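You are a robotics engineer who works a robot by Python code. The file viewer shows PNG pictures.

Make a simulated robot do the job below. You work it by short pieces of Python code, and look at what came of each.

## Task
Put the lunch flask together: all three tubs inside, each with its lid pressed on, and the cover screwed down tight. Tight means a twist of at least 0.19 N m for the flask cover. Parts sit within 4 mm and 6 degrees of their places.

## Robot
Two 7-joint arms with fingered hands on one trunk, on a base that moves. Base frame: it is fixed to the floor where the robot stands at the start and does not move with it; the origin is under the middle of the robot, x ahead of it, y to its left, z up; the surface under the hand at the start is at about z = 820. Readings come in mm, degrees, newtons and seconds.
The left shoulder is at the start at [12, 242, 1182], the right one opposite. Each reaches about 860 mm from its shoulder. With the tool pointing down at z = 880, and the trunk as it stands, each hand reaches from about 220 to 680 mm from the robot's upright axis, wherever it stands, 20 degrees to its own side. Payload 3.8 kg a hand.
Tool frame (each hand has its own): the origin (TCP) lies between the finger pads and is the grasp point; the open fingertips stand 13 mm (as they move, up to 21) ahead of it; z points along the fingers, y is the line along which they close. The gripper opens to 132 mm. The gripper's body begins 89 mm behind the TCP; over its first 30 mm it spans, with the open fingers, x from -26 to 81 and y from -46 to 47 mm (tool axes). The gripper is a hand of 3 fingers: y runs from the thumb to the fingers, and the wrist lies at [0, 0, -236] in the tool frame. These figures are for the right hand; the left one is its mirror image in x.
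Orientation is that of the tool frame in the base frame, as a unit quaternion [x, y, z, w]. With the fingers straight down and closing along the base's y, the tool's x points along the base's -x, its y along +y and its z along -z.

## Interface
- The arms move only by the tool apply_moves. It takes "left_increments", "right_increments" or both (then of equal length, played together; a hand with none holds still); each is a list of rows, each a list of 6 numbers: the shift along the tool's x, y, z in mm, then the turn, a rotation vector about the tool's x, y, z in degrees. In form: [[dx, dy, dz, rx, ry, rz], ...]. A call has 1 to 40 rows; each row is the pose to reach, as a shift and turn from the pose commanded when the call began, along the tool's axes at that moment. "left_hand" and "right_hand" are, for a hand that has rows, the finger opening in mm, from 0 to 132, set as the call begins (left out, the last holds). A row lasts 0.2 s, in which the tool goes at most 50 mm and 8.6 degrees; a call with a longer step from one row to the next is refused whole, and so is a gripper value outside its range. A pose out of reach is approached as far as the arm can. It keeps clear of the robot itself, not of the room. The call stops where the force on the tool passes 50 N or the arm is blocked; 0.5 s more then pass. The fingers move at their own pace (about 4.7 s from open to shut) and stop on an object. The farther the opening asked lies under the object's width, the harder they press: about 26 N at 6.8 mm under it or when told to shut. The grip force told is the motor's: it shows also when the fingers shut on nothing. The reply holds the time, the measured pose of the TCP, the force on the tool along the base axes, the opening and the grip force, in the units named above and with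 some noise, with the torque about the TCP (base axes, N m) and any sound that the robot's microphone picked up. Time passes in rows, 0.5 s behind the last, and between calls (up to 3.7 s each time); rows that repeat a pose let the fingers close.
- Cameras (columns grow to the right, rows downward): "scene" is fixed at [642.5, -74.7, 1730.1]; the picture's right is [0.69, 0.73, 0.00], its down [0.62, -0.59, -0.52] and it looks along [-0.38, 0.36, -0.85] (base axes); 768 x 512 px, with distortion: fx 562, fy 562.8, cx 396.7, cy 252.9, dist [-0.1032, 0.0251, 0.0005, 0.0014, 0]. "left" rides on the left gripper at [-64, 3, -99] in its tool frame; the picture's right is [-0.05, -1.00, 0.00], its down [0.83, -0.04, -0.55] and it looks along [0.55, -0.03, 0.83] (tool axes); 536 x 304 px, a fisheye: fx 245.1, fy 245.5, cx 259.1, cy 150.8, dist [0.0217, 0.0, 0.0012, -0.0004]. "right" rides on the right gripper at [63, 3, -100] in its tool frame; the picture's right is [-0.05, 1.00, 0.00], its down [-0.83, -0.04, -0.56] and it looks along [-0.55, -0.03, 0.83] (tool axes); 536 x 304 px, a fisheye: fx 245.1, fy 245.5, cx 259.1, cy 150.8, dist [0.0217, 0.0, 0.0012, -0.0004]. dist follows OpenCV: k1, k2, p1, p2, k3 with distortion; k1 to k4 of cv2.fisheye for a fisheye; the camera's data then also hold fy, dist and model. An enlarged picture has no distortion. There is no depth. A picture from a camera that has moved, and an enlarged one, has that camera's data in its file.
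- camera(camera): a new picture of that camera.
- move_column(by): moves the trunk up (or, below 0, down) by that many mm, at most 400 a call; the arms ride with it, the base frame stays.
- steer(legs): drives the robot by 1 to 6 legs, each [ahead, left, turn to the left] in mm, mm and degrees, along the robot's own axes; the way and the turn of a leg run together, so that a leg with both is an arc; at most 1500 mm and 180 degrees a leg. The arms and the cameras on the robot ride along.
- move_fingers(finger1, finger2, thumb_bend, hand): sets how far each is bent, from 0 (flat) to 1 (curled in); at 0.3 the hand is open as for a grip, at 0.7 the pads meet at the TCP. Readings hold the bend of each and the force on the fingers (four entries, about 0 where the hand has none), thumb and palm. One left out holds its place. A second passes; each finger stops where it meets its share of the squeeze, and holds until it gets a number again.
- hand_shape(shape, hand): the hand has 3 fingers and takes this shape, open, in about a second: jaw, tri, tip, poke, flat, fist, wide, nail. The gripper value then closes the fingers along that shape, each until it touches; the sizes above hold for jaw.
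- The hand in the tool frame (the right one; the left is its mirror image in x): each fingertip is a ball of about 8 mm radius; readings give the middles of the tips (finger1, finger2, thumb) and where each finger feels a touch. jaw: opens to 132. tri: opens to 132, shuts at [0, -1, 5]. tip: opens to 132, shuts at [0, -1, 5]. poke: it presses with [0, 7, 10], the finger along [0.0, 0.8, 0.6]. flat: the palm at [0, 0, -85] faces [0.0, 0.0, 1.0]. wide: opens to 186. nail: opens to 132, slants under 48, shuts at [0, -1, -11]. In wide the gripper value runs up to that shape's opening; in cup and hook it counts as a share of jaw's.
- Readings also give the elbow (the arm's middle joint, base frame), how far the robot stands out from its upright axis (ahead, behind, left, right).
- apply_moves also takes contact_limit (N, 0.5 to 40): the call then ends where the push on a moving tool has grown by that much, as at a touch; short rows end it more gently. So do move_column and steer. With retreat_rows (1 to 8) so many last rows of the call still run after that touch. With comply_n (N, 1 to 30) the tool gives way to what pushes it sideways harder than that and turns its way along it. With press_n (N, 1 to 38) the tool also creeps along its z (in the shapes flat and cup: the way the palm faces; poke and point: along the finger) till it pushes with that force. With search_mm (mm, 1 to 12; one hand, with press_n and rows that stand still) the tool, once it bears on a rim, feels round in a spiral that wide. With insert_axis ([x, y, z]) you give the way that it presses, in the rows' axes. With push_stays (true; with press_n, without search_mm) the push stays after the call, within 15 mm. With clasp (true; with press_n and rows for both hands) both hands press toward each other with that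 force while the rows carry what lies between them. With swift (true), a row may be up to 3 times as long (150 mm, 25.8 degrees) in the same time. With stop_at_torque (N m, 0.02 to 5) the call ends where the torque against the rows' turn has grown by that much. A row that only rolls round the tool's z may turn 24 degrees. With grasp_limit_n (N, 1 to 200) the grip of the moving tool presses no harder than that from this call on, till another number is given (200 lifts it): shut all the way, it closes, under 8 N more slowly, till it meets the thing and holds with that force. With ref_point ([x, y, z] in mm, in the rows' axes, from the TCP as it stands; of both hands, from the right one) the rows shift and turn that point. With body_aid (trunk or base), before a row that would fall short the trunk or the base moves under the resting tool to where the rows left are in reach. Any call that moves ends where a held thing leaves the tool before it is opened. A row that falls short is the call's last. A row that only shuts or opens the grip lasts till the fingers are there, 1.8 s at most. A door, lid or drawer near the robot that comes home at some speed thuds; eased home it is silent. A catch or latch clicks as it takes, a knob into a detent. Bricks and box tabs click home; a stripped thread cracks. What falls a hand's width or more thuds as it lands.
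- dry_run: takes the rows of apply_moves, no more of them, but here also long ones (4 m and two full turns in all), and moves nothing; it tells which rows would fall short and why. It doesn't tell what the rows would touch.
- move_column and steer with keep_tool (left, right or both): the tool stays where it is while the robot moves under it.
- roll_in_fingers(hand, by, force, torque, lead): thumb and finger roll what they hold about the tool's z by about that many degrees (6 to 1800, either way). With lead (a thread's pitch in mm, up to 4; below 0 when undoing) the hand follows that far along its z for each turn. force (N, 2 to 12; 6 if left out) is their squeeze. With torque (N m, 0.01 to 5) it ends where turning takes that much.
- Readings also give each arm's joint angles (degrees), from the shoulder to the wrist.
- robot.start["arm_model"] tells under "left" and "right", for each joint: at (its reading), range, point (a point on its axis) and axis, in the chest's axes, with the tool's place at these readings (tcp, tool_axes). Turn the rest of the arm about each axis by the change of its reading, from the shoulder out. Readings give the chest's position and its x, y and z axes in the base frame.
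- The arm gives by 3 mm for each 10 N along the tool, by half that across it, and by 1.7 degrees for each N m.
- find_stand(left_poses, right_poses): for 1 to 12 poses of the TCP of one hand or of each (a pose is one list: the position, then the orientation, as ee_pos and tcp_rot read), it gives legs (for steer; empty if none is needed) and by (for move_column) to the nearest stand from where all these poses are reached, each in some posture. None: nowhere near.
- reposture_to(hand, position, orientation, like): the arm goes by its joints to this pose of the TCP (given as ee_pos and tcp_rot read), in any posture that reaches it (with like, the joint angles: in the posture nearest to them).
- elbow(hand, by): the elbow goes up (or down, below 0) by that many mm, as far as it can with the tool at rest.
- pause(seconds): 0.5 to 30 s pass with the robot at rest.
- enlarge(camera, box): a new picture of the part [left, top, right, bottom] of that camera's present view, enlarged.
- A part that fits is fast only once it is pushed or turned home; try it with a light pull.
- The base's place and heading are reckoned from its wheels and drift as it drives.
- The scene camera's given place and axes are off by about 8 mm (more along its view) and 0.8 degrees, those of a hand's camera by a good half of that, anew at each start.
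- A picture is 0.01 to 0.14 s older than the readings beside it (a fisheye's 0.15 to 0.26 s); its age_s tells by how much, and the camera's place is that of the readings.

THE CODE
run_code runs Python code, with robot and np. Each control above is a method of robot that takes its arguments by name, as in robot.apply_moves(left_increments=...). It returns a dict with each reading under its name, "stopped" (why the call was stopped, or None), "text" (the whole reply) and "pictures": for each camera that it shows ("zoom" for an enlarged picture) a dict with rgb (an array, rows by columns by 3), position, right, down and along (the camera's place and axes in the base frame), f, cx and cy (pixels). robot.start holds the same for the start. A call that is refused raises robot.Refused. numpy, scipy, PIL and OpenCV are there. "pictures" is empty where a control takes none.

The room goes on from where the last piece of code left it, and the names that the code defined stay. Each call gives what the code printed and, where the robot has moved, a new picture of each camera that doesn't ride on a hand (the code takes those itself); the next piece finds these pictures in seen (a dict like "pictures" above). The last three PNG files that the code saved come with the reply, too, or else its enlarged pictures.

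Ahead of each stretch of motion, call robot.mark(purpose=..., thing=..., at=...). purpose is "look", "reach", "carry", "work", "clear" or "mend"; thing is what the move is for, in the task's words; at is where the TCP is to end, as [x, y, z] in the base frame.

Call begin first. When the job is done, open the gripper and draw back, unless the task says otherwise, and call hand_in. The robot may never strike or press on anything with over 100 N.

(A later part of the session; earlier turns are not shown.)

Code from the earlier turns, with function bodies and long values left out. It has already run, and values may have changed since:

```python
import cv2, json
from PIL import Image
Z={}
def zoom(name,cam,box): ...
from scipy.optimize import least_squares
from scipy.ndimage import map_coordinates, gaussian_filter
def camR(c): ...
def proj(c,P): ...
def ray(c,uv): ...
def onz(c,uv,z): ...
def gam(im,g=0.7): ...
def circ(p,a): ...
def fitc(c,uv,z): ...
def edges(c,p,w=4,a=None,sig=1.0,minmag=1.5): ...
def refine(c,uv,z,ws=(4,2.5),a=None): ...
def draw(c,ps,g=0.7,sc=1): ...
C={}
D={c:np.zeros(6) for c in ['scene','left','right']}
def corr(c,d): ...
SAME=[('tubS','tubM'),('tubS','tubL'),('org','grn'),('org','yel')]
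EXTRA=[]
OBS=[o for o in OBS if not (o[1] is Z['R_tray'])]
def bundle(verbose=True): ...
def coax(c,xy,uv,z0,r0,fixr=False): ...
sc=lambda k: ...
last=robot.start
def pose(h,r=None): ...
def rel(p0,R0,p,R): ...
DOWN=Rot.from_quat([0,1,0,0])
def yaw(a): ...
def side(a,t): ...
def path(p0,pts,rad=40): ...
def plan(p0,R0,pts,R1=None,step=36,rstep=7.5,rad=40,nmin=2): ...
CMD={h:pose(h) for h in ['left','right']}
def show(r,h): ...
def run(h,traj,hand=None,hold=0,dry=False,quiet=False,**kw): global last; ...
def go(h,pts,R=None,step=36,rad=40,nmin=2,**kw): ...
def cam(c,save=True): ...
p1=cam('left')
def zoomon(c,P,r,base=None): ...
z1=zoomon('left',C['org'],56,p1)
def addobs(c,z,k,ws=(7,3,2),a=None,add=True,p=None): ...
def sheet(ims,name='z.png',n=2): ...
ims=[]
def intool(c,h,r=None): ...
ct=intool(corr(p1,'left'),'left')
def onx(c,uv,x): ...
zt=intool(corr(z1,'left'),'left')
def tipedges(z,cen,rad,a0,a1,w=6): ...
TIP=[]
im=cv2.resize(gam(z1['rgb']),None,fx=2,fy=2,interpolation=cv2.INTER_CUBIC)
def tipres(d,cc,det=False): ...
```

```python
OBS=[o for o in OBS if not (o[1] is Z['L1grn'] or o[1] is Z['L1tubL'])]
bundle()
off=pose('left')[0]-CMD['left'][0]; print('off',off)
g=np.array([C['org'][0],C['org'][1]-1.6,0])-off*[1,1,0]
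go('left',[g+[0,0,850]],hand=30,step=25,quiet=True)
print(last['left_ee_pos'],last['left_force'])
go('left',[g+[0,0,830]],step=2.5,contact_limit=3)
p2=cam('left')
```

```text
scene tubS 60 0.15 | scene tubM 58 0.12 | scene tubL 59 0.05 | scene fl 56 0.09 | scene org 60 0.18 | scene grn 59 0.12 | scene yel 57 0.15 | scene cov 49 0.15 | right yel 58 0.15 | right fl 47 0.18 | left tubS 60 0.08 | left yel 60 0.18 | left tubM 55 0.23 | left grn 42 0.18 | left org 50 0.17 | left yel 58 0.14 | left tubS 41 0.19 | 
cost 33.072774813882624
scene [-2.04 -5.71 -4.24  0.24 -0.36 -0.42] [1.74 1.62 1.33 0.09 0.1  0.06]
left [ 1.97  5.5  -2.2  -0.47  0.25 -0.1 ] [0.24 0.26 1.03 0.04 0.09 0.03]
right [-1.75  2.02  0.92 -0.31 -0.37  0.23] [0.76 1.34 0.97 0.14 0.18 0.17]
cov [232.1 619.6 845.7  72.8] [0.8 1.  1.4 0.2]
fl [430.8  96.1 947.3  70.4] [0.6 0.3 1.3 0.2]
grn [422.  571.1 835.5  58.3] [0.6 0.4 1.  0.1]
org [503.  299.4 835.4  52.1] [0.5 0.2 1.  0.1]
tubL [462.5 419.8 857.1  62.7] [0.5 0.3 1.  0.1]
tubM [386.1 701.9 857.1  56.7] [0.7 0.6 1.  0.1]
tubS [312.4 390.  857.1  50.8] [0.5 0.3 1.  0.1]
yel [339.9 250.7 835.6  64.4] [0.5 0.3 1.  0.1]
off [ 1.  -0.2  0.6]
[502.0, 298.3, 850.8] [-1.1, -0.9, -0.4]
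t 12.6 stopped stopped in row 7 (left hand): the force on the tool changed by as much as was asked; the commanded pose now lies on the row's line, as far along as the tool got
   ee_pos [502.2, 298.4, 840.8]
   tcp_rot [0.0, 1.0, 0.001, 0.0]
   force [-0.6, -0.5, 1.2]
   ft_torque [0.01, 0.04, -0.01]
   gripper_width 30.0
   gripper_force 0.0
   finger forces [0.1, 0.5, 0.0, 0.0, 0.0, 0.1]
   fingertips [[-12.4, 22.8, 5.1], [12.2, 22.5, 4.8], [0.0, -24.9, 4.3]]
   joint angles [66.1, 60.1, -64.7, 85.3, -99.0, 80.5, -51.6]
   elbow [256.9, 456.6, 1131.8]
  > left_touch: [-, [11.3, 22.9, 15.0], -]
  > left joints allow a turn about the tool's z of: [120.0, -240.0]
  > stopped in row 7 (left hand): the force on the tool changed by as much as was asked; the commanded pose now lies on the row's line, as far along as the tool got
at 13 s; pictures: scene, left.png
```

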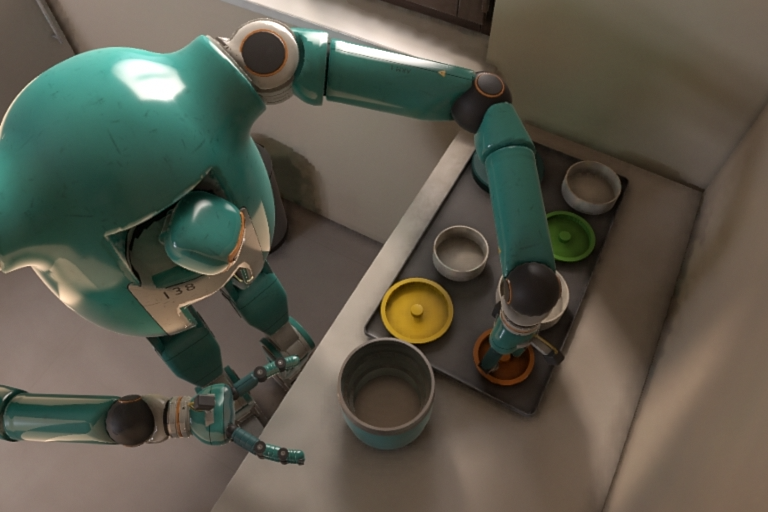

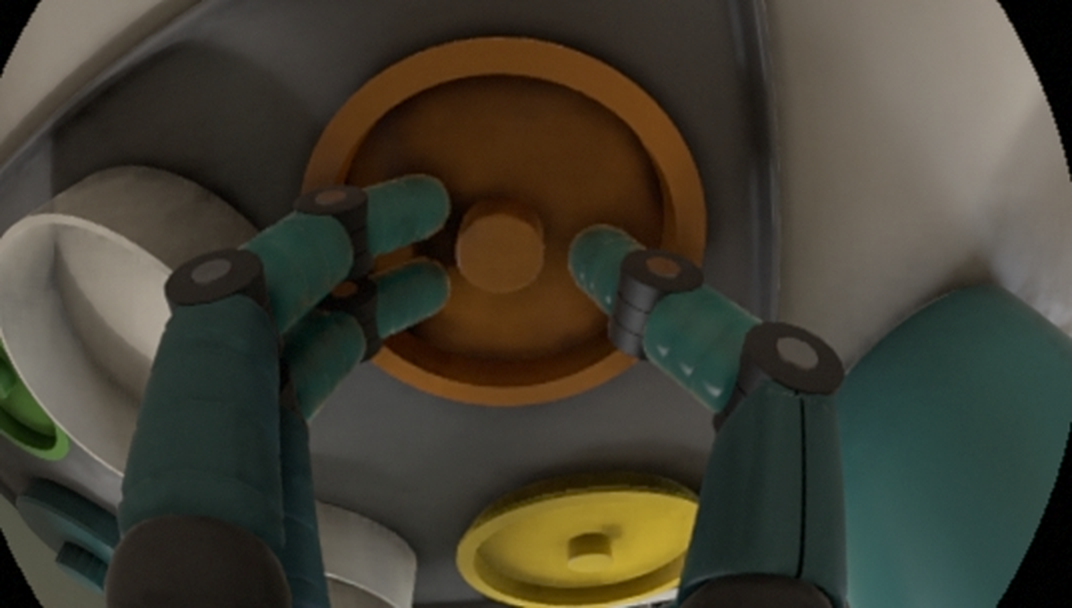

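```python
z2=zoomon('left',C['org'],58,p2); addobs('left',z2,'org',ws=(9,3,2))
bundle()
print('knob in tool',pose('left')[1].inv().apply(C['org'][:3]-pose('left')[0]))
CMD['left']=(CMD['left'][0],DOWN)
run('left',[CMD['left']]*4,hand=0,press_n=2)
p3=cam('left'); z3=zoomon('left',C['org'],58,p3); p=addobs('left',z3,'org',ws=(9,3,2),add=False)
Image.fromarray(draw(corr(z3,'left'),[p,[*p[:3],10.7]],sc=2)).save('z.png')
```

```text
left org [504.6 300.1 835.4  50.6] 46 0.16
scene tubS 60 0.1 | scene tubM 58 0.17 | scene tubL 59 0.07 | scene fl 56 0.1 | scene org 60 0.29 | scene grn 59 0.19 | scene yel 57 0.13 | scene cov 49 0.18 | right yel 58 0.17 | right fl 47 0.18 | left tubS 60 0.08 | left yel 60 0.26 | left tubM 55 0.23 | left grn 42 0.27 | left org 50 0.63 | left yel 58 0.23 | left tubS 41 0.16 | left org 23 0.78 | 
cost 103.82919561816455
scene [-3.47 -3.72 -4.98  0.36 -0.26 -0.28] [1.73 1.59 1.32 0.09 0.1  0.06]
left [ 2.24  5.69 -2.27 -0.4   0.13 -0.06] [0.24 0.26 1.03 0.04 0.08 0.03]
right [-2.17  1.55  0.92 -0.26 -0.4   0.39] [0.75 1.34 0.96 0.14 0.18 0.17]
cov [232.9 620.8 845.7  73. ] [0.8 1.  1.4 0.2]
fl [430.6  95.7 946.7  70.4] [0.6 0.3 1.3 0.2]
grn [422.8 572.3 834.2  58.5] [0.6 0.4 1.  0.1]
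org [503.1 299.5 833.7  52. ] [0.5 0.2 1.  0.1]
tubL [463.1 419.6 857.1  62.8] [0.5 0.3 1.  0.1]
tubM [387.3 702.9 856.9  56.8] [0.7 0.5 1.  0.1]
tubS [312.7 390.3 857.1  50.8] [0.5 0.3 1.  0.1]
yel [339.8 250.9 835.2  64.5] [0.5 0.3 1.  0.1]
knob in tool [-0.90043687  1.12817808  7.06849522]
t 14.4 stopped None
   ee_pos [502.0, 298.6, 841.0]
   tcp_rot [0.0, 1.0, 0.001, 0.001]
   force [-0.1, -0.7, 1.6]
   ft_torque [0.09, -0.01, 0.0]
   gripper_width 13.7
   gripper_force 25.7
   finger forces [14.4, 12.3, 0.0, 0.0, 24.7, 0.0]
   fingertips [[-11.6, 13.2, 5.2], [12.2, 12.0, 5.4], [-0.5, -15.4, 2.9]]
   joint angles [66.0, 60.0, -64.7, 85.3, -99.1, 80.4, -51.6]
   elbow [256.0, 457.7, 1130.2]
  > left_mean force: [0.03, 0.06, 0.95]
  > left_touch: [[-7.3, 8.8, 5.7], [8.6, 8.5, 5.4], [-0.4, -9.0, 2.7]]
  > right_mean force: [0.01, -0.07, 0.01]
  > left joints allow a turn about the tool's z of: [120.0, -240.0]
left org [502.9 300.1 833.7  51.4] 48 0.16
at 14 s; pictures: scene, left.png, z.png
```

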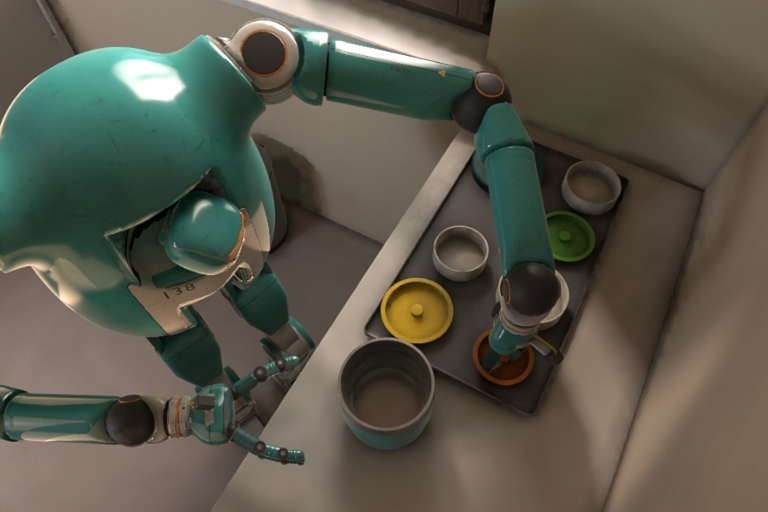

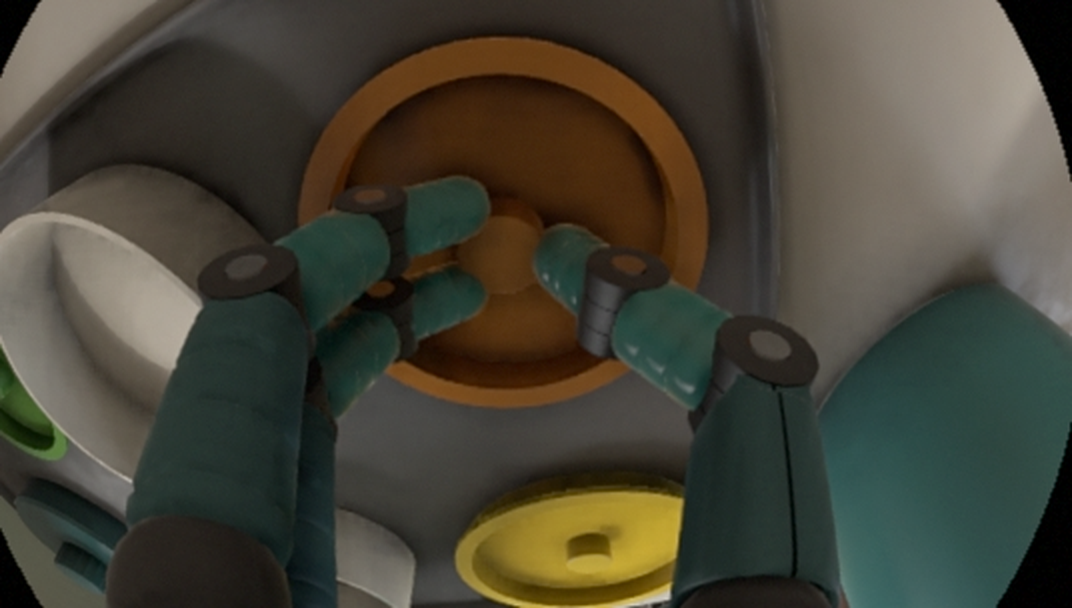

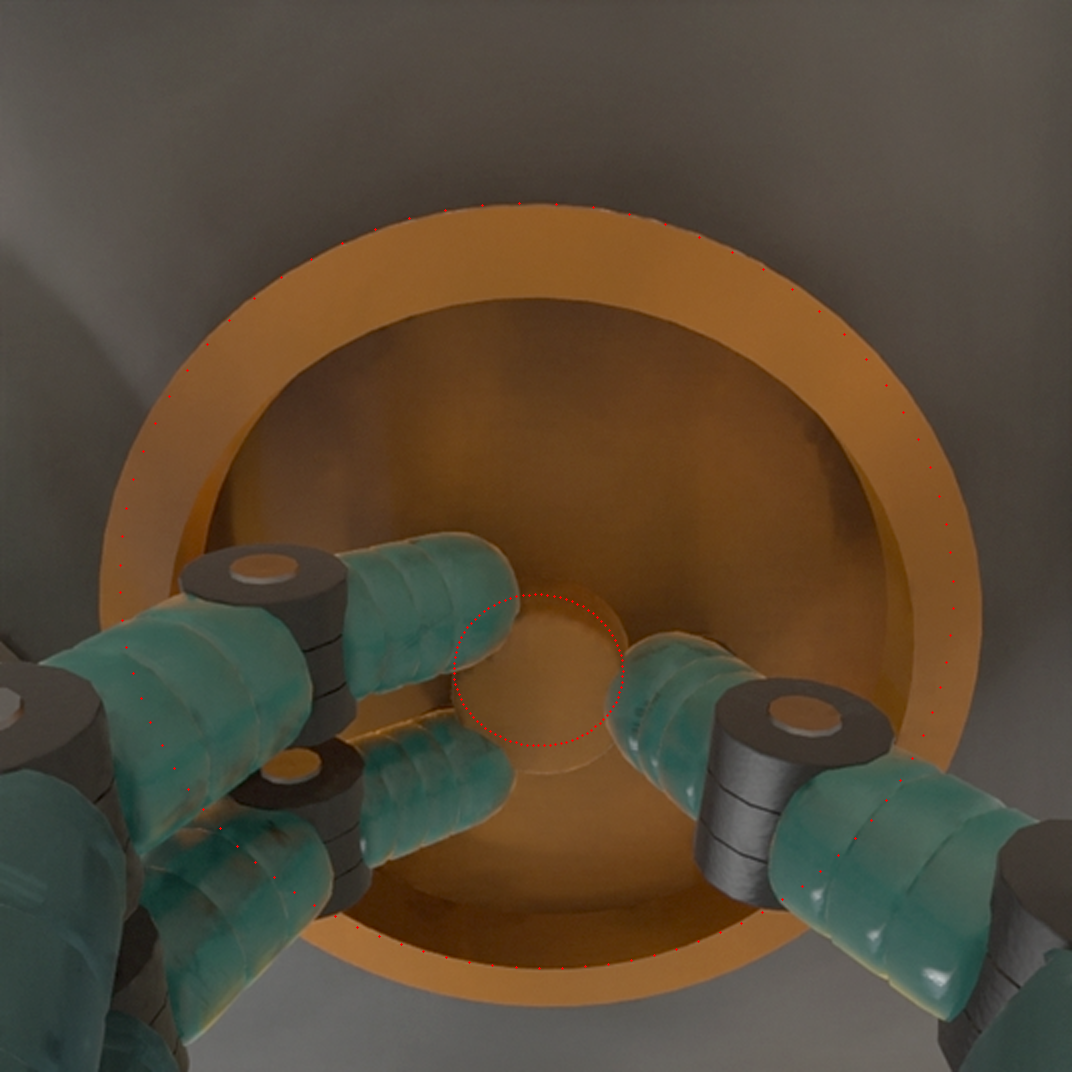

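```python
OBS=[o for o in OBS if o[1] is not z2]; bundle(False)
uv=np.array([(100,590),(540,204),(982,610),(545,1006)])/2
p,_=fitc(corr(z3,'left'),uv,C['org'][2])
addobs('left',z2,'org',ws=(6,3,2),p=p)
SIG={}
def bundle(verbose=True):
    keys=sorted({o[2] for o in OBS}); cams=list(D)
    vid=[tuple(np.round(o[1]['position']/6)) if o[0]=='left' else None for o in OBS]; views=sorted({v for v in vid if v})
    x0=np.r_[np.concatenate([D[c] for c in cams]),np.concatenate([C[k] for k in keys]),np.zeros(6*len(views))]; nv=18+4*len(keys)
    dist0=[np.linalg.norm(C[o[2]][:3]-o[1]['position']) for o in OBS]
    def un(x): return {c:x[6*i:6*i+6] for i,c in enumerate(cams)},{k:x[18+4*i:22+4*i] for i,k in enumerate(keys)}
    def f(x,det=False):
        d,cc=un(x); r=[]; V=x[nv:].reshape(-1,6)
        for (cam,pic,k,e),d0,v in zip(OBS,dist0,vid):
            e=e[::2]; pc=corr(pic,d[cam]+(V[views.index(v)] if v else 0))
            P=onz(pc,e,cc[k][2]); rr=np.hypot(P[:,0]-cc[k][0],P[:,1]-cc[k][1])-cc[k][3]
            rr=rr*d0/np.linalg.norm(cc[k][:3]-pc['position'])
            if det: print(cam,k,len(e),np.sqrt((rr**2).mean()).round(2),end=' | ')
            r.append(rr/0.2*np.sqrt(4/len(e)))
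        r.append(d['scene']/[5,5,8,.5,.5,.5]); r.append((V/[.3,.3,.3,.06,.06,.06]).ravel())
        for c in ['left','right']: r.append(d[c]/[3,3,4,.3,.3,.3])
        for a,b in SAME:
            if a in cc and b in cc: r.append([(cc[a][2]-cc[b][2])/0.3])
        for g in EXTRA: r.append(np.atleast_1d(g(d,cc)))
        return np.concatenate(r)
    s=least_squares(f,x0); d,cc=un(s.x); sd,sc=un(np.sqrt(np.diag(np.linalg.inv(s.jac.T@s.jac))))
    D.update(d); C.update(cc)
    if verbose:
        f(s.x,True); print('\ncost',s.cost); print(s.x[nv:].reshape(-1,6).round(2))
        for c in cams: print(c,d[c].round(2),sd[c].round(2))
        for k in keys: print(k,cc[k].round(1),sc[k].round(1))
bundle()
p,_=fitc(corr(z3,'left'),uv,C['org'][2]); p=addobs('left',z3,'org',ws=(4,2),p=p,add=False)
print('lid in tool',pose('left')[1].inv().apply(p[:3]-pose('left')[0]))
ct=intool(corr(p3,'left'),'left')
print('finger',onx(ct,np.array([(370,197),(246,267),(199,280),(299,262)])/2,-21.5).round(0))
print('thumb',onx(ct,np.array([(630,263),(768,345),(818,360),(714,338)])/2,-10.5).round(0))
```

```text
left org [500.5 301.4 835.4  54.7] 93 0.07
scene tubS 60 0.14 | scene tubM 58 0.11 | scene tubL 59 0.05 | scene fl 56 0.09 | scene org 60 0.12 | scene grn 59 0.11 | scene yel 57 0.11 | scene cov 49 0.15 | right yel 58 0.16 | right fl 47 0.18 | left tubS 60 0.06 | left yel 60 0.17 | left tubM 55 0.18 | left grn 42 0.16 | left org 50 0.37 | left yel 58 0.15 | left tubS 41 0.19 | left org 47 0.36 | 
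cost 76.17617312640921
[[ 0.01 -0.22  0.15  0.05  0.02 -0.06]
 [ 0.61 -0.6   1.26  0.08  0.07  0.01]
 [-0.6   0.82 -1.37 -0.13 -0.08  0.04]]
scene [ 0.85 -6.43  0.27  0.22 -0.42 -0.59] [1.86 1.71 1.71 0.1  0.11 0.1 ]
left [ 1.85  5.86 -2.14 -0.3   0.32 -0.18] [0.26 0.3  1.08 0.07 0.1  0.09]
right [ 1.01  3.63  1.97 -0.33 -0.3   0.21] [0.87 1.44 1.09 0.14 0.18 0.18]
cov [233.4 617.9 848.3  72.3] [1.  1.1 1.5 0.2]
fl [432.1  98.7 948.9  69.9] [0.7 0.5 1.4 0.2]
grn [422.2 569.9 838.9  57.9] [0.8 0.5 1.1 0.1]
org [503.4 300.4 838.9  51.7] [0.5 0.3 1.1 0.1]
tubL [462.7 420.2 859.7  62.3] [0.6 0.4 1.1 0.1]
tubM [386.1 700.  859.8  56.3] [1.  0.8 1.1 0.1]
tubS [313.8 390.  859.7  50.4] [0.6 0.4 1.1 0.1]
yel [341.6 251.8 838.6  63.9] [0.6 0.4 1.1 0.1]
left org [501.6 299.4 838.9  52.8] 94 0.08
lid in tool [0.41295797 0.75219934 2.07494567]
finger [[-22.  28. -14.]
 [-22.  42. -43.]
 [-22.  48. -47.]
 [-22.  33. -41.]]
thumb [[-10. -26. -16.]
 [-10. -47. -43.]
 [-10. -57. -47.]
 [-10. -37. -41.]]
at 14 s; pictures: none, as the robot has not moved
```

```python
for nm,pic,uv_ in [('p1',p1,np.array([(370,165),(510,37),(651,170),(512,302)])/2-.25),('p2',p2,np.array([(302,190),(505,36),(706,220),(505,406)])/2-.25)]:
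    p,_=fitc(corr(pic,'left'),uv_,838.5); addobs('left',pic,'org',ws=(2,1.5),p=p,add=False); print(pic['position'],pic['along'],pic['age_s'])
for pic in [z1,Z['L1org'],z2,z3]: print(pic['f'],pic['cx'],pic['cy'],pic['position'],pic['age_s'])
for o in OBS:
    if o[0]=='left':
        print(o[2],fitc(corr(o[1],'left'),o[3],C[o[2]][2])[0].round(1),C[o[2]].round(1))
```

```text
left org [504.6 299.9 838.5  50.9] 100 0.09
[568.8 302.4 999.6] [-0.554  -0.0283 -0.832 ] 0.235
left org [502.6 301.5 838.5  53. ] 90 0.09
[565.6 302.4 941.6] [-0.5546 -0.0278 -0.8317] 0.211
743.2 277.6 504.8 [568.8 302.4 999.6] 0.235
709.2 277.4 498.0 [568.8 302.4 999.6] 0.235
494.4 281.0 387.3 [565.6 302.4 941.6] 0.211
493.9 288.1 394.7 [564.5 300.8 940.7] 0.22
tubS [313.4 390.  859.7  50.4] [313.8 390.  859.7  50.4]
yel [341.  251.6 838.6  64.1] [341.6 251.8 838.6  63.9]
tubM [386.1 700.1 859.8  56.2] [386.1 700.  859.8  56.3]
grn [421.9 569.7 838.9  57.9] [422.2 569.9 838.9  57.9]
org [504.4 299.5 838.9  50.8] [503.4 300.4 838.9  51.7]
yel [344.9 251.4 838.6  62.9] [341.6 251.8 838.6  63.9]
tubS [317.8 387.5 859.7  49.6] [313.8 390.  859.7  50.4]
org [502.6 301.4 838.9  52.8] [503.4 300.4 838.9  51.7]
at 14 s; pictures: none, as the robot has not moved
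```

```python
MOUNT=np.array([-62.7,3.1,100.1*-1])
def fixpos(pic,tcp,R=DOWN):
    pic.setdefault('pos_given',pic['position'].copy()); pic['position']=np.array(tcp,float)+R.apply(MOUNT); return pic
for o in OBS:
    if o[0]=='left':
        zz=o[1]['position'][2]
        fixpos(o[1],[285.9,375,1119.2] if zz>1100 else [506.0,300.1,900.6] if zz>980 else [502.1,298.4,840.8])
fixpos(z3,[502.0,298.5,840.9]); fixpos(p3,[502.0,298.5,840.9])
for t in TIP: t[1]['position']=MOUNT.copy()
bundle()
p,_=fitc(corr(z3,'left'),uv,C['org'][2]); p=addobs('left',z3,'org',ws=(4,2),p=p,add=False)
print('lid in tool',pose('left')[1].inv().apply(p[:3]-pose('left')[0]))
for i in range(3):
    r=robot.camera(camera='left'); print(r['pictures']['left']['position'],r.get('left_ee_pos'))
a=cv2.cvtColor(p2['rgb'],cv2.COLOR_RGB2GRAY).astype(np.float32)[225:300,220:340]; b=cv2.cvtColor(p3['rgb'],cv2.COLOR_RGB2GRAY).astype(np.float32)[225:300,220:340]
print(cv2.phaseCorrelate(a,b))
```

```text
scene tubS 60 0.11 | scene tubM 58 0.11 | scene tubL 59 0.05 | scene fl 56 0.08 | scene org 60 0.11 | scene grn 59 0.12 | scene yel 57 0.11 | scene cov 49 0.14 | right yel 58 0.15 | right fl 47 0.18 | left tubS 60 0.05 | left yel 60 0.15 | left tubM 55 0.17 | left grn 42 0.17 | left org 50 0.23 | left yel 58 0.11 | left tubS 41 0.16 | left org 47 0.2 | 
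cost 42.02066234619174
[[-0.05 -0.12  0.11  0.03  0.01 -0.05]
 [ 0.1  -0.55  0.66  0.07  0.01  0.  ]
 [-0.03  0.68 -0.74 -0.1  -0.01  0.04]]
scene [ 0.95 -5.59  2.79  0.21 -0.46 -0.62] [1.86 1.71 1.7  0.1  0.11 0.1 ]
left [ 2.49  5.62 -1.29 -0.28  0.35 -0.23] [0.26 0.29 1.08 0.07 0.1  0.09]
right [ 0.83  3.35  3.02 -0.32 -0.29  0.16] [0.87 1.44 1.09 0.15 0.18 0.18]
cov [233.4 615.9 847.9  72.1] [1.  1.1 1.5 0.2]
fl [432.1  98.3 948.4  69.7] [0.7 0.5 1.4 0.2]
grn [421.8 568.3 838.5  57.7] [0.8 0.5 1.1 0.1]
org [503.  299.6 838.5  51.6] [0.5 0.3 1.1 0.1]
tubL [462.3 418.9 859.3  62.1] [0.6 0.4 1.1 0.1]
tubM [385.7 697.9 859.4  56.1] [1.  0.8 1.1 0.1]
tubS [313.8 388.7 859.3  50.2] [0.6 0.4 1.1 0.1]
yel [341.7 250.9 838.3  63.7] [0.6 0.4 1.1 0.1]
left org [501.7 299.5 838.5  52.7] 96 0.07
lid in tool [0.33824044 0.85401845 2.53630757]
[564.5 300.8 940.7] None
[564.5 300.8 940.7] None
[564.5 300.8 940.7] None
((-0.2988164147780239, 0.7784428038750377), 0.7069841317070855)
at 14 s; pictures: none, as the robot has not moved
```

```python
LID=np.array([0.2,1.3])  # lid axis in the tool frame
def over(k,z): return np.array([C[k][0]+LID[0],C[k][1]-LID[1],z])
zs_before=zoomon('scene',C['org'],62)
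robot.mark(purpose='carry',thing='orange lid (small tub)',at=over('tubS',864).round(0).tolist())
CMD['left']=(CMD['left'][0],DOWN); s=CMD['left'][0]
go('left',[[s[0],s[1],910],over('tubS',910),over('tubS',884)],rad=35,step=28)
def lcam(save=True):
    p=cam('left',save); return fixpos(p,*pose('left'))
def lzoom(P,r,base):
    return fixpos(zoomon('left',P,r,base),*pose('left'))
def heldlid(k,dz=1.5):
    t,R=pose('left'); return np.r_[t+R.apply([LID[0],LID[1],dz]),C[k][3]]
p4=lcam(False); hl=heldlid('org'); z4=lzoom(hl,58,p4)
zs=zoomon('scene',[*hl[:2],865],72)
sheet([draw(corr(z4,'left'),[hl,C['tubS']]),draw(corr(zs,'scene'),[hl,C['tubS']])])
```

```text
t 17.1 stopped None
   ee_pos [314.6, 387.4, 881.1]
   tcp_rot [0.0, 1.0, 0.0, 0.0]
   force [0.4, -0.9, 0.0]
   ft_torque [-0.03, 0.03, -0.03]
   gripper_width 13.8
   gripper_force 25.8
   finger forces [12.3, 12.3, 0.0, 0.1, 24.3, 0.0]
   fingertips [[-11.6, 13.2, 5.2], [12.0, 13.1, 4.2], [-0.5, -15.4, 2.9]]
   joint angles [48.6, 98.0, -59.6, 125.7, -93.4, 68.0, -47.1]
   elbow [93.7, 552.0, 1232.0]
  > left_touch: [[-7.4, 9.2, 4.9], [8.6, 8.5, 4.7], [0.4, -8.7, 3.5]]
  > left joints allow a turn about the tool's z of: [120.0, -220.0]
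at 17 s; pictures: scene, z.png
```

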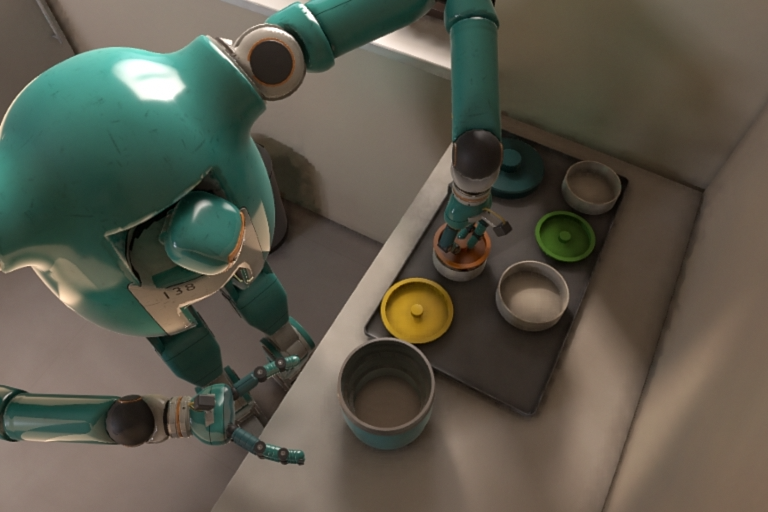

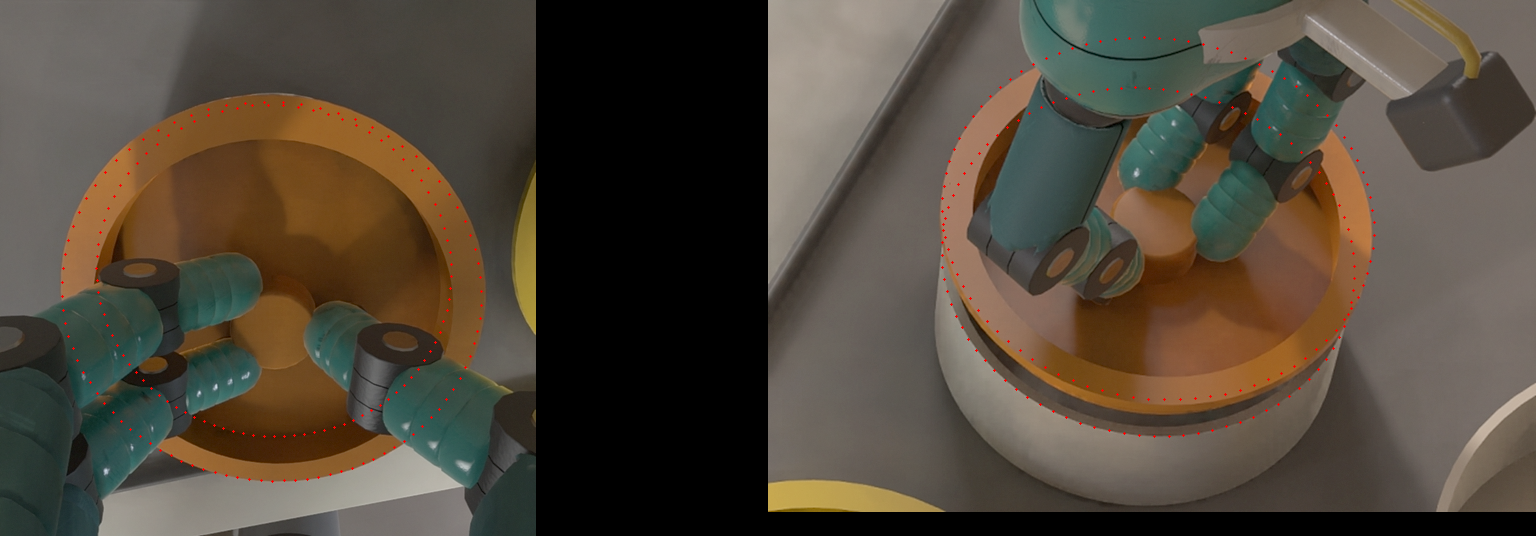

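```python
def getedge(c,z,p,ws=(5,3,2)):
    zc=corr(z,c); p=np.array(p)
    for w in ws:
        e=edges(zc,p,w); p,res=fitc(zc,e,p[2])
    return p,e[np.abs(res)<0.4]
def fit3d(views,p0,r):
    def f(q):
        n=np.array([np.tan(np.radians(q[3])),np.tan(np.radians(q[4])),1]); out=[]
        for zc,e in views:
            d=ray(zc,e); o=zc['position']; P=o+d*(((q[:3]-o)@n)/(d@n))[:,None]; out.append(np.linalg.norm(P-q[:3],axis=1)-r)
        return np.concatenate(out)
    s=least_squares(f,[*p0[:3],0,0],loss='cauchy',f_scale=0.3); return s.x.round(2),np.median(np.abs(s.fun)).round(2)
def checklid(k,hl,zl,zs):
    pl,el=getedge('left',zl,hl); ps,es=getedge('scene',zs,hl)
    print('pred',hl.round(1),'left',pl.round(1),len(el),'scene',ps.round(1),len(es))
    print('3d left',fit3d([(corr(zl,'left'),el)],hl,C[k][3]),'both',fit3d([(corr(zl,'left'),el),(corr(zs,'scene'),es)],hl,C[k][3]))
checklid('org',hl,z4,zs); print(C['tubS'].round(1), getedge('scene',zs,C['tubS'],(2,1.5))[0].round(1))
print(z4['pos_given'],z4['position'])
```

```text
pred [314.4 388.7 879.6  51.6] left [314.9 388.4 879.6  52.2] 88 scene [315.  387.4 879.6  51.6] 87
3d left (array([315.67, 388.6 , 880.58,   0.39,   0.61]), np.float64(0.03)) both (array([315.05, 387.76, 879.73,   0.68,  -0.24]), np.float64(0.11))
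[313.8 388.7 859.3  50.2] [313.7 388.8 859.3  50.3]
[378.1 390.9 981.2] [377.3 390.5 981.2]
at 17 s; pictures: none, as the robot has not moved
```

```python
def sync(h='left',R=DOWN): CMD[h]=(pose(h)[0],R)
sync(); s=CMD['left'][0]; t=s+[-1.2,0.9,0]
go('left',[[t[0],t[1],877],[t[0],t[1],860]],step=2.5,rad=2,contact_limit=6)
zs=zoomon('scene',[*C['tubS'][:2],855],72); Image.fromarray(draw(corr(zs,'scene'),[heldlid('org'),C['tubS']])).save('z.png')
```

```text
t 19.8 stopped stopped in row 11 (left hand): the force on the tool changed by as much as was asked; the commanded pose now lies on the row's line, as far along as the tool got
   ee_pos [312.1, 389.4, 865.9]
   tcp_rot [0.0, 1.0, 0.001, 0.001]
   force [-0.2, 0.2, 1.5]
   ft_torque [0.04, -0.02, -0.02]
   gripper_width 13.9
   gripper_force 26.2
   finger forces [13.7, 12.3, 0.0, 0.1, 24.9, 0.1]
   fingertips [[-11.6, 13.2, 5.2], [11.5, 11.8, 5.5], [-0.5, -15.4, 2.9]]
   joint angles [47.0, 96.9, -60.4, 125.1, -95.8, 66.5, -46.6]
   elbow [91.8, 550.5, 1224.0]
  > left_touch: [[-7.8, 9.4, 5.7], [8.5, 9.5, 4.8], [-0.8, -8.4, 4.2]]
  > left joints allow a turn about the tool's z of: [120.0, -220.0]
  > stopped in row 11 (left hand): the force on the tool changed by as much as was asked; the commanded pose now lies on the row's line, as far along as the tool got
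at 20 s; pictures: scene, z.png
```

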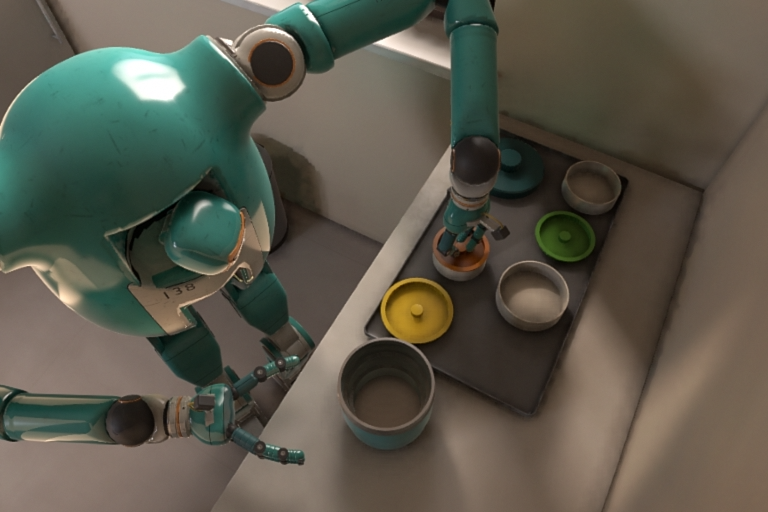

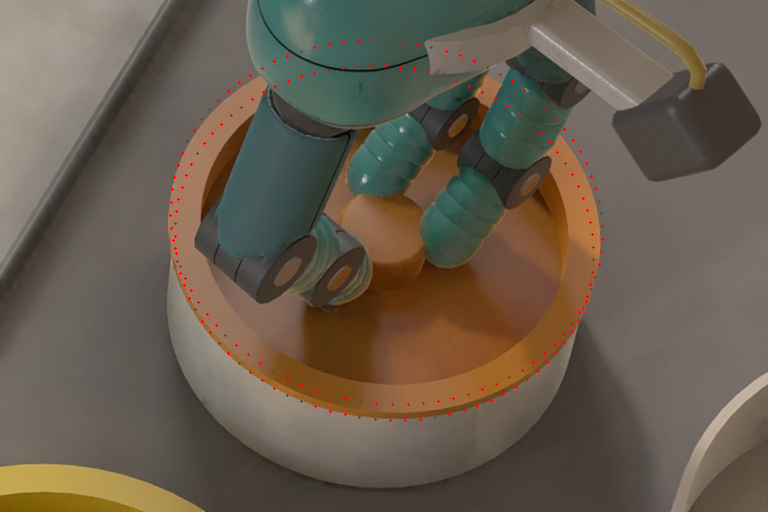

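```python
robot.mark(purpose='work',thing='orange lid (small tub)',at=[313,389,862])
run('left',[CMD['left']]*8,press_n=30)
zs=zoomon('scene',[*C['tubS'][:2],855],72); Image.fromarray(draw(corr(zs,'scene'),[heldlid('org')])).save('z.png')
```

```text
t 21.6 stopped None
   ee_pos [314.5, 388.9, 863.8]
   tcp_rot [0.0, 1.0, 0.002, 0.004]
   force [-3.1, 0.9, 28.7]
   ft_torque [0.01, 0.06, -0.01]
   gripper_width 14.9
   gripper_force 26.7
   finger forces [20.2, 19.5, 0.1, 0.0, 39.5, 0.0]
   fingertips [[-12.5, 13.0, 4.2], [12.2, 13.2, 4.2], [-0.3, -12.9, 3.3]]
   joint angles [46.6, 96.4, -60.4, 124.7, -96.3, 66.3, -46.7]
   elbow [96.9, 554.2, 1221.1]
  > left_mean force: [-2.17, 0.57, 24.62]
  > left_touch: [[-9.5, 9.9, 8.0], [10.2, 10.1, 8.6], [-0.2, -11.0, 6.4]]
  > right_mean force: [0.21, -0.03, -0.06]
  > left joints allow a turn about the tool's z of: [120.0, -220.0]
  > heard: snap
at 22 s; pictures: scene, z.png
```

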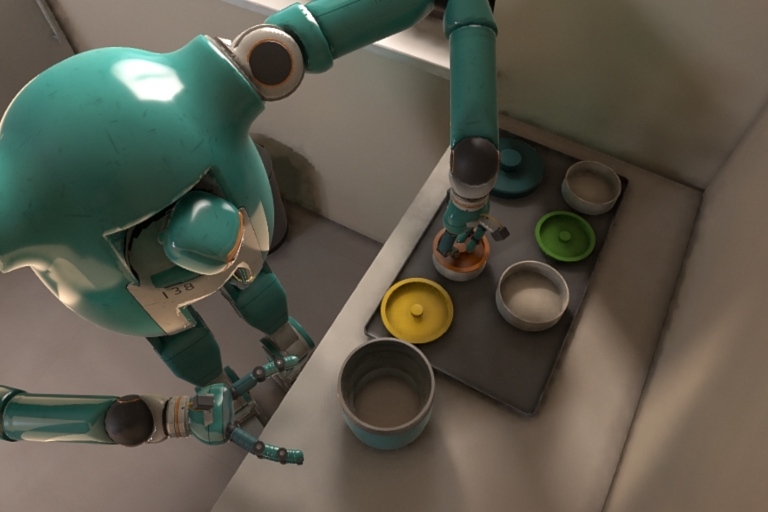

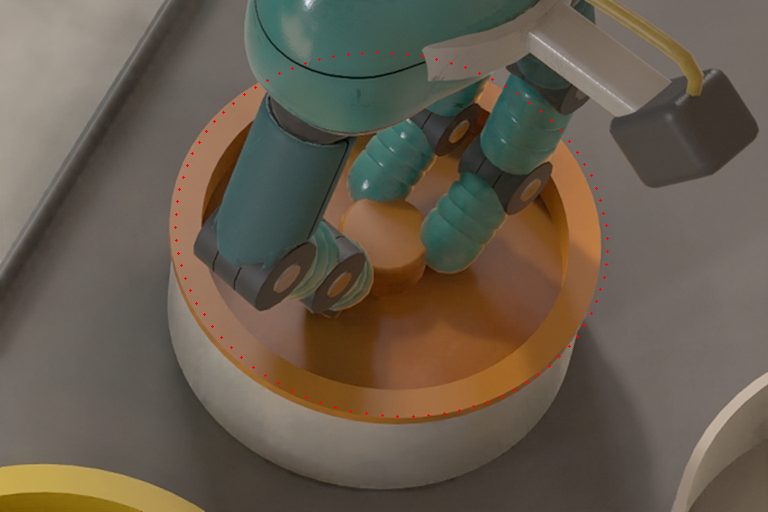

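```python
robot.mark(purpose='carry',thing='small tub with its lid',at=over('fl',864).round(0).tolist())
sync(); s=CMD['left'][0]
go('left',[s+[0,0,45]],step=14)
p5=lcam(False); hl=heldlid('org'); z5=lzoom(hl,58,p5); zs=zoomon('scene',hl-[0,0,15,0],75)
checklid('org',hl,z5,zs)
sheet([draw(corr(z5,'left'),[hl]),draw(corr(zs,'scene'),[hl,hl-[0,0,36,1.4]])])
```

```text
t 23.5 stopped None
   ee_pos [312.0, 386.8, 897.7]
   tcp_rot [0.001, 1.0, 0.0, 0.001]
   force [0.1, 0.4, -1.4]
   ft_torque [0.01, 0.02, 0.0]
   gripper_width 14.2
   gripper_force 26.2
   finger forces [13.4, 12.1, 0.1, 0.1, 25.1, 0.0]
   fingertips [[-12.1, 12.8, 5.3], [12.2, 13.2, 4.2], [-0.3, -12.9, 3.3]]
   joint angles [48.8, 99.9, -57.7, 126.7, -91.2, 69.0, -47.8]
   elbow [85.5, 552.6, 1240.0]
  > left_touch: [[-7.7, 9.1, 5.0], [7.9, 9.2, 4.8], [-0.2, -8.9, 4.1]]
  > left joints allow a turn about the tool's z of: [120.0, -220.0]
pred [311.8 388.1 896.2  51.6] left [312.2 387.6 896.2  52.3] 88 scene [312.9 388.5 896.2  51.5] 83
3d left (array([313.02, 387.75, 897.43,   0.15,   0.68]), np.float64(0.04)) both (array([313.17, 387.83, 897.34,   0.39,   0.81]), np.float64(0.06))
at 24 s; pictures: scene, z.png
```

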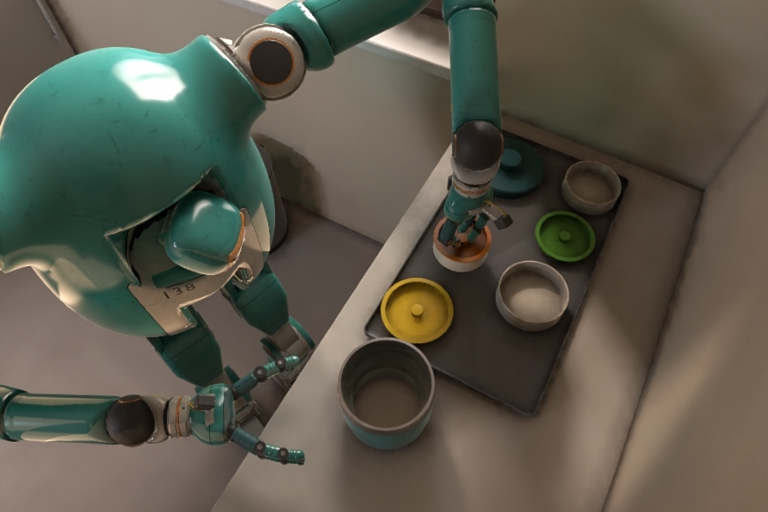

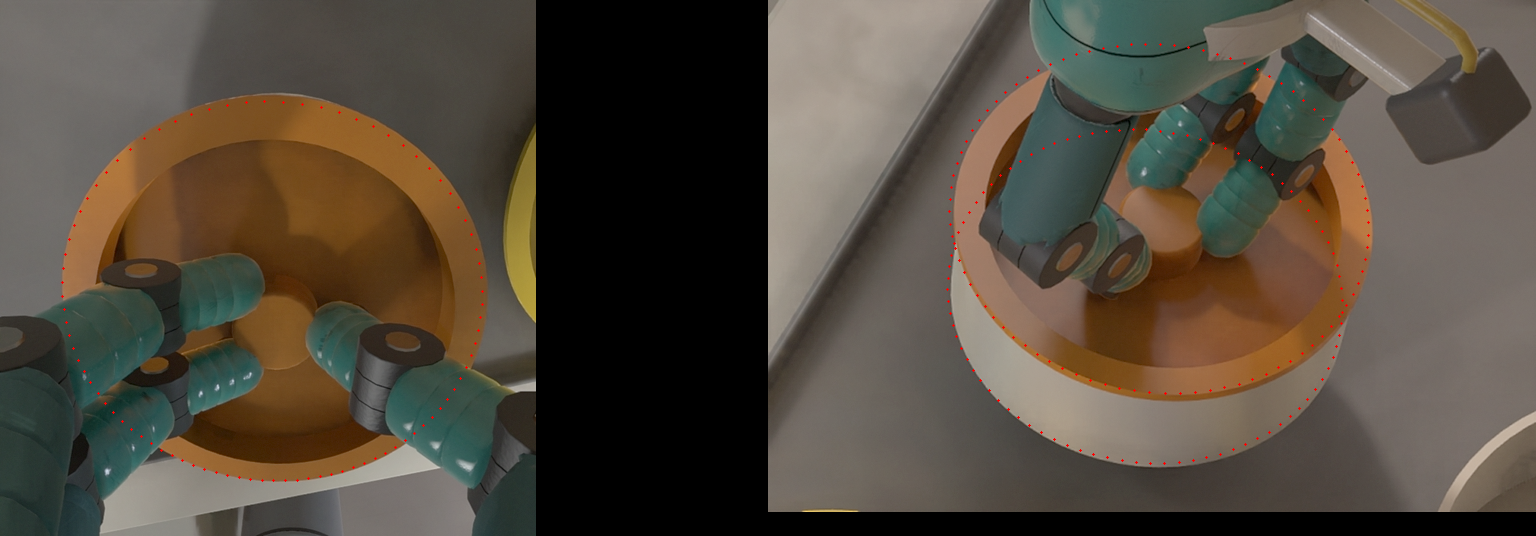

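```python
LID=np.array([-0.4,1.0]); sync(); s=CMD['left'][0]
go('left',[[345,305,1022],over('fl',1022),over('fl',994)],rad=[70,30],step=30)
p6=lcam(True); hl=heldlid('org',1); z6=lzoom(hl-[0,0,20,0],80,p6); zs=zoomon('scene',hl-[0,0,35,0],90)
checklid('org',hl,z6,zs)
sheet([draw(corr(z6,'left'),[hl,C['fl']]),draw(corr(zs,'scene'),[hl,hl-[0,0,36,1.4],C['fl']])])
```

```text
t 27.7 stopped None
   ee_pos [432.2, 99.2, 994.0]
   tcp_rot [0.001, 1.0, 0.0, 0.0]
   force [-0.6, 0.1, -0.7]
   ft_torque [0.0, 0.01, 0.0]
   gripper_width 14.2
   gripper_force 26.0
   finger forces [13.2, 12.2, 0.0, 0.0, 24.3, 0.1]
   fingertips [[-12.1, 12.8, 5.3], [11.7, 13.3, 5.3], [-0.3, -12.9, 3.3]]
   joint angles [84.2, 46.9, -60.5, 103.5, -90.5, 98.6, -16.8]
   elbow [317.6, 372.8, 1187.9]
  > left_touch: [[-8.4, 9.5, 5.0], [7.2, 8.8, 5.1], [-0.1, -8.4, 4.1]]
  > left joints allow a turn about the tool's z of: [150.0, -190.0]
pred [432.6 100.2 993.   51.6] left [432.6 100.4 993.   52.2] 81 scene [433.7  99.6 993.   51.6] 66
3d left (array([433.28, 100.48, 993.77,   0.47,   0.76]), np.float64(0.05)) both (array([433.38,  99.91, 992.49,   2.03,   0.49]), np.float64(0.12))
at 28 s; pictures: scene, left.png, z.png
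```

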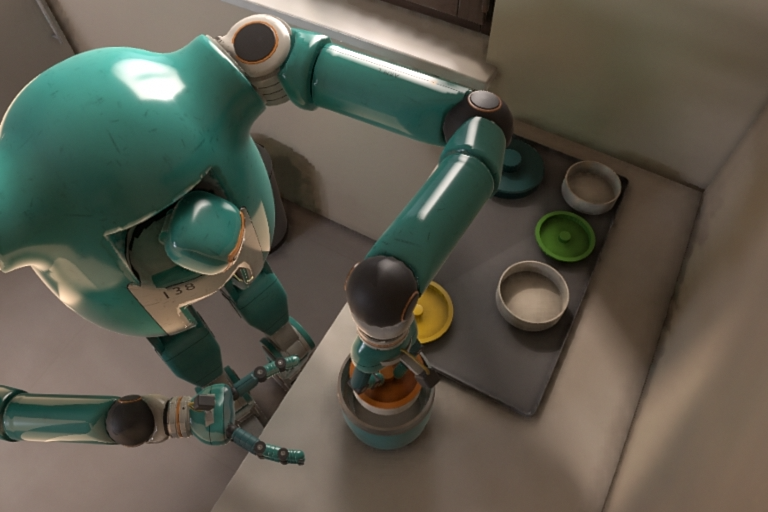

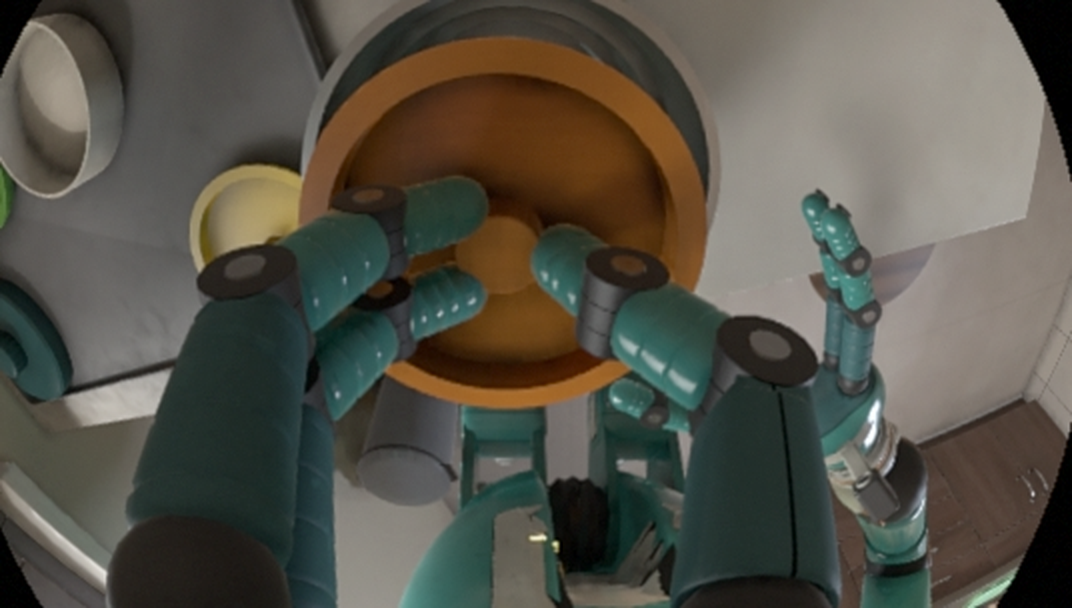

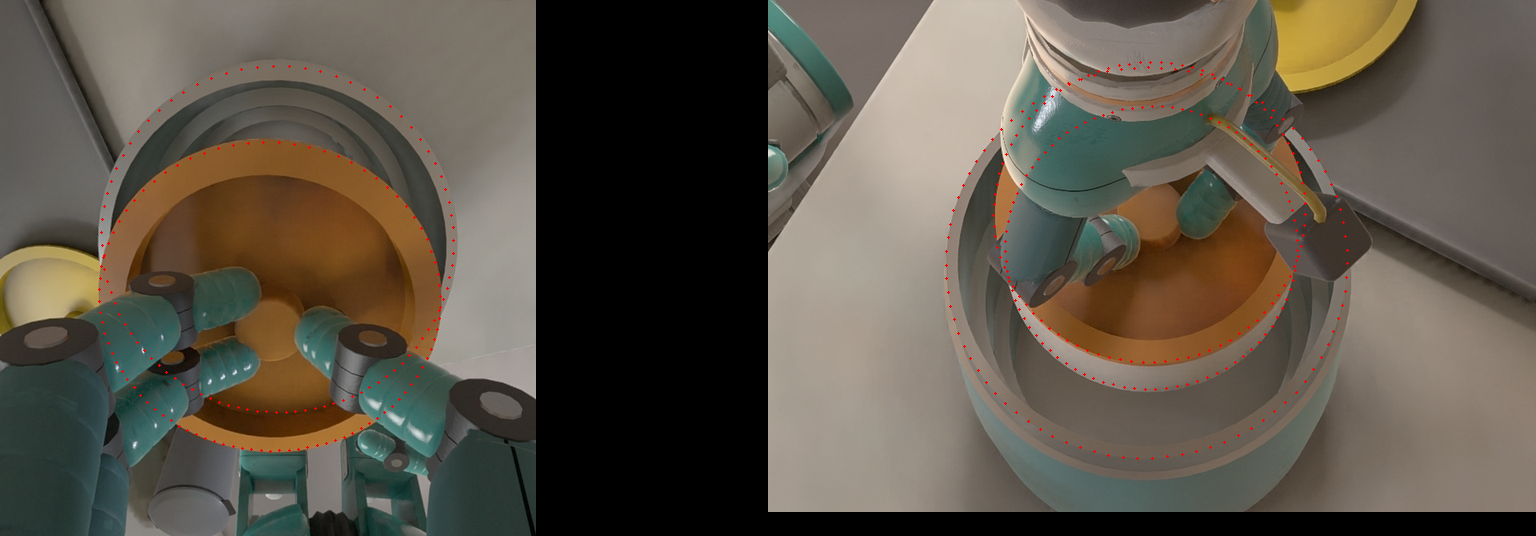

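```python
pi_,ei=getedge('scene',Z['fl'],C['fl']-[0,0,0,4],(3,2)); print('scene inner',pi_.round(2)); FIN=pi_
def fitfix(zc,e,z,r,p0):
    P=onz(zc,e,z); s=least_squares(lambda q:np.hypot(P[:,0]-q[0],P[:,1]-q[1])-r,p0[:2],loss='cauchy',f_scale=0.25); return s.x.round(2),np.median(np.abs(s.fun)).round(2)
zc=corr(z6,'left'); e=edges(zc,FIN,6,np.radians(np.linspace(-75,75,60))); print('left inner',fitc(zc,e,FIN[2])[0].round(1),fitfix(zc,e,FIN[2],FIN[3],FIN))
print(z6['pos_given'],z6['position'])
o=np.array([768,512]); sc=lambda k:corr(Z[k],'scene')
for n,uv_,z,r,fx in [('step1 out',[(1150,604)],900,65.7,True),('step1 in',[(1150,619),(997,770),(1306,770)],900,59.7,True),('step2 out',[(1150,656)],870,59.7,True),('step2 in',[(1150,670),(1019,800),(1287,800)],870,53.7,True),('floor',[(1150,699)],830,53.7,True),('shoulder',[(1150,939),(957,750),(1344,750)],930,72,False)]:
    print('fl',n,coax(sc('fl'),C['fl'],np.array(uv_)-o,z,r,fx))
pr=cam('right')
Image.fromarray(draw(zc,[FIN],sc=2)).save('z.png')
```

```text
scene inner [432.08  98.24 948.37  65.59]
left inner [431.2  98.2 948.4  67.1] (array([432.9 ,  98.21]), np.float64(0.2))
[ 493.9  103.4 1092.5] [ 494.90607459  102.17459393 1094.1       ]
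fl step1 out (array([901.8,  65.7]), array([0.]))
fl step1 in (array([900.7,  59.7]), array([ 0.1, -0.2, -0.1]))
fl step2 out (array([859.5,  59.7]), array([0.]))
fl step2 in (array([859.3,  53.7]), array([-0. ,  0.1,  0.1]))
fl floor (array([824. ,  53.7]), array([0.]))
fl shoulder (array([929.6,  72.4]), array([-0. , -0.2,  0.2]))
at 28 s; pictures: right.png, z.png
```

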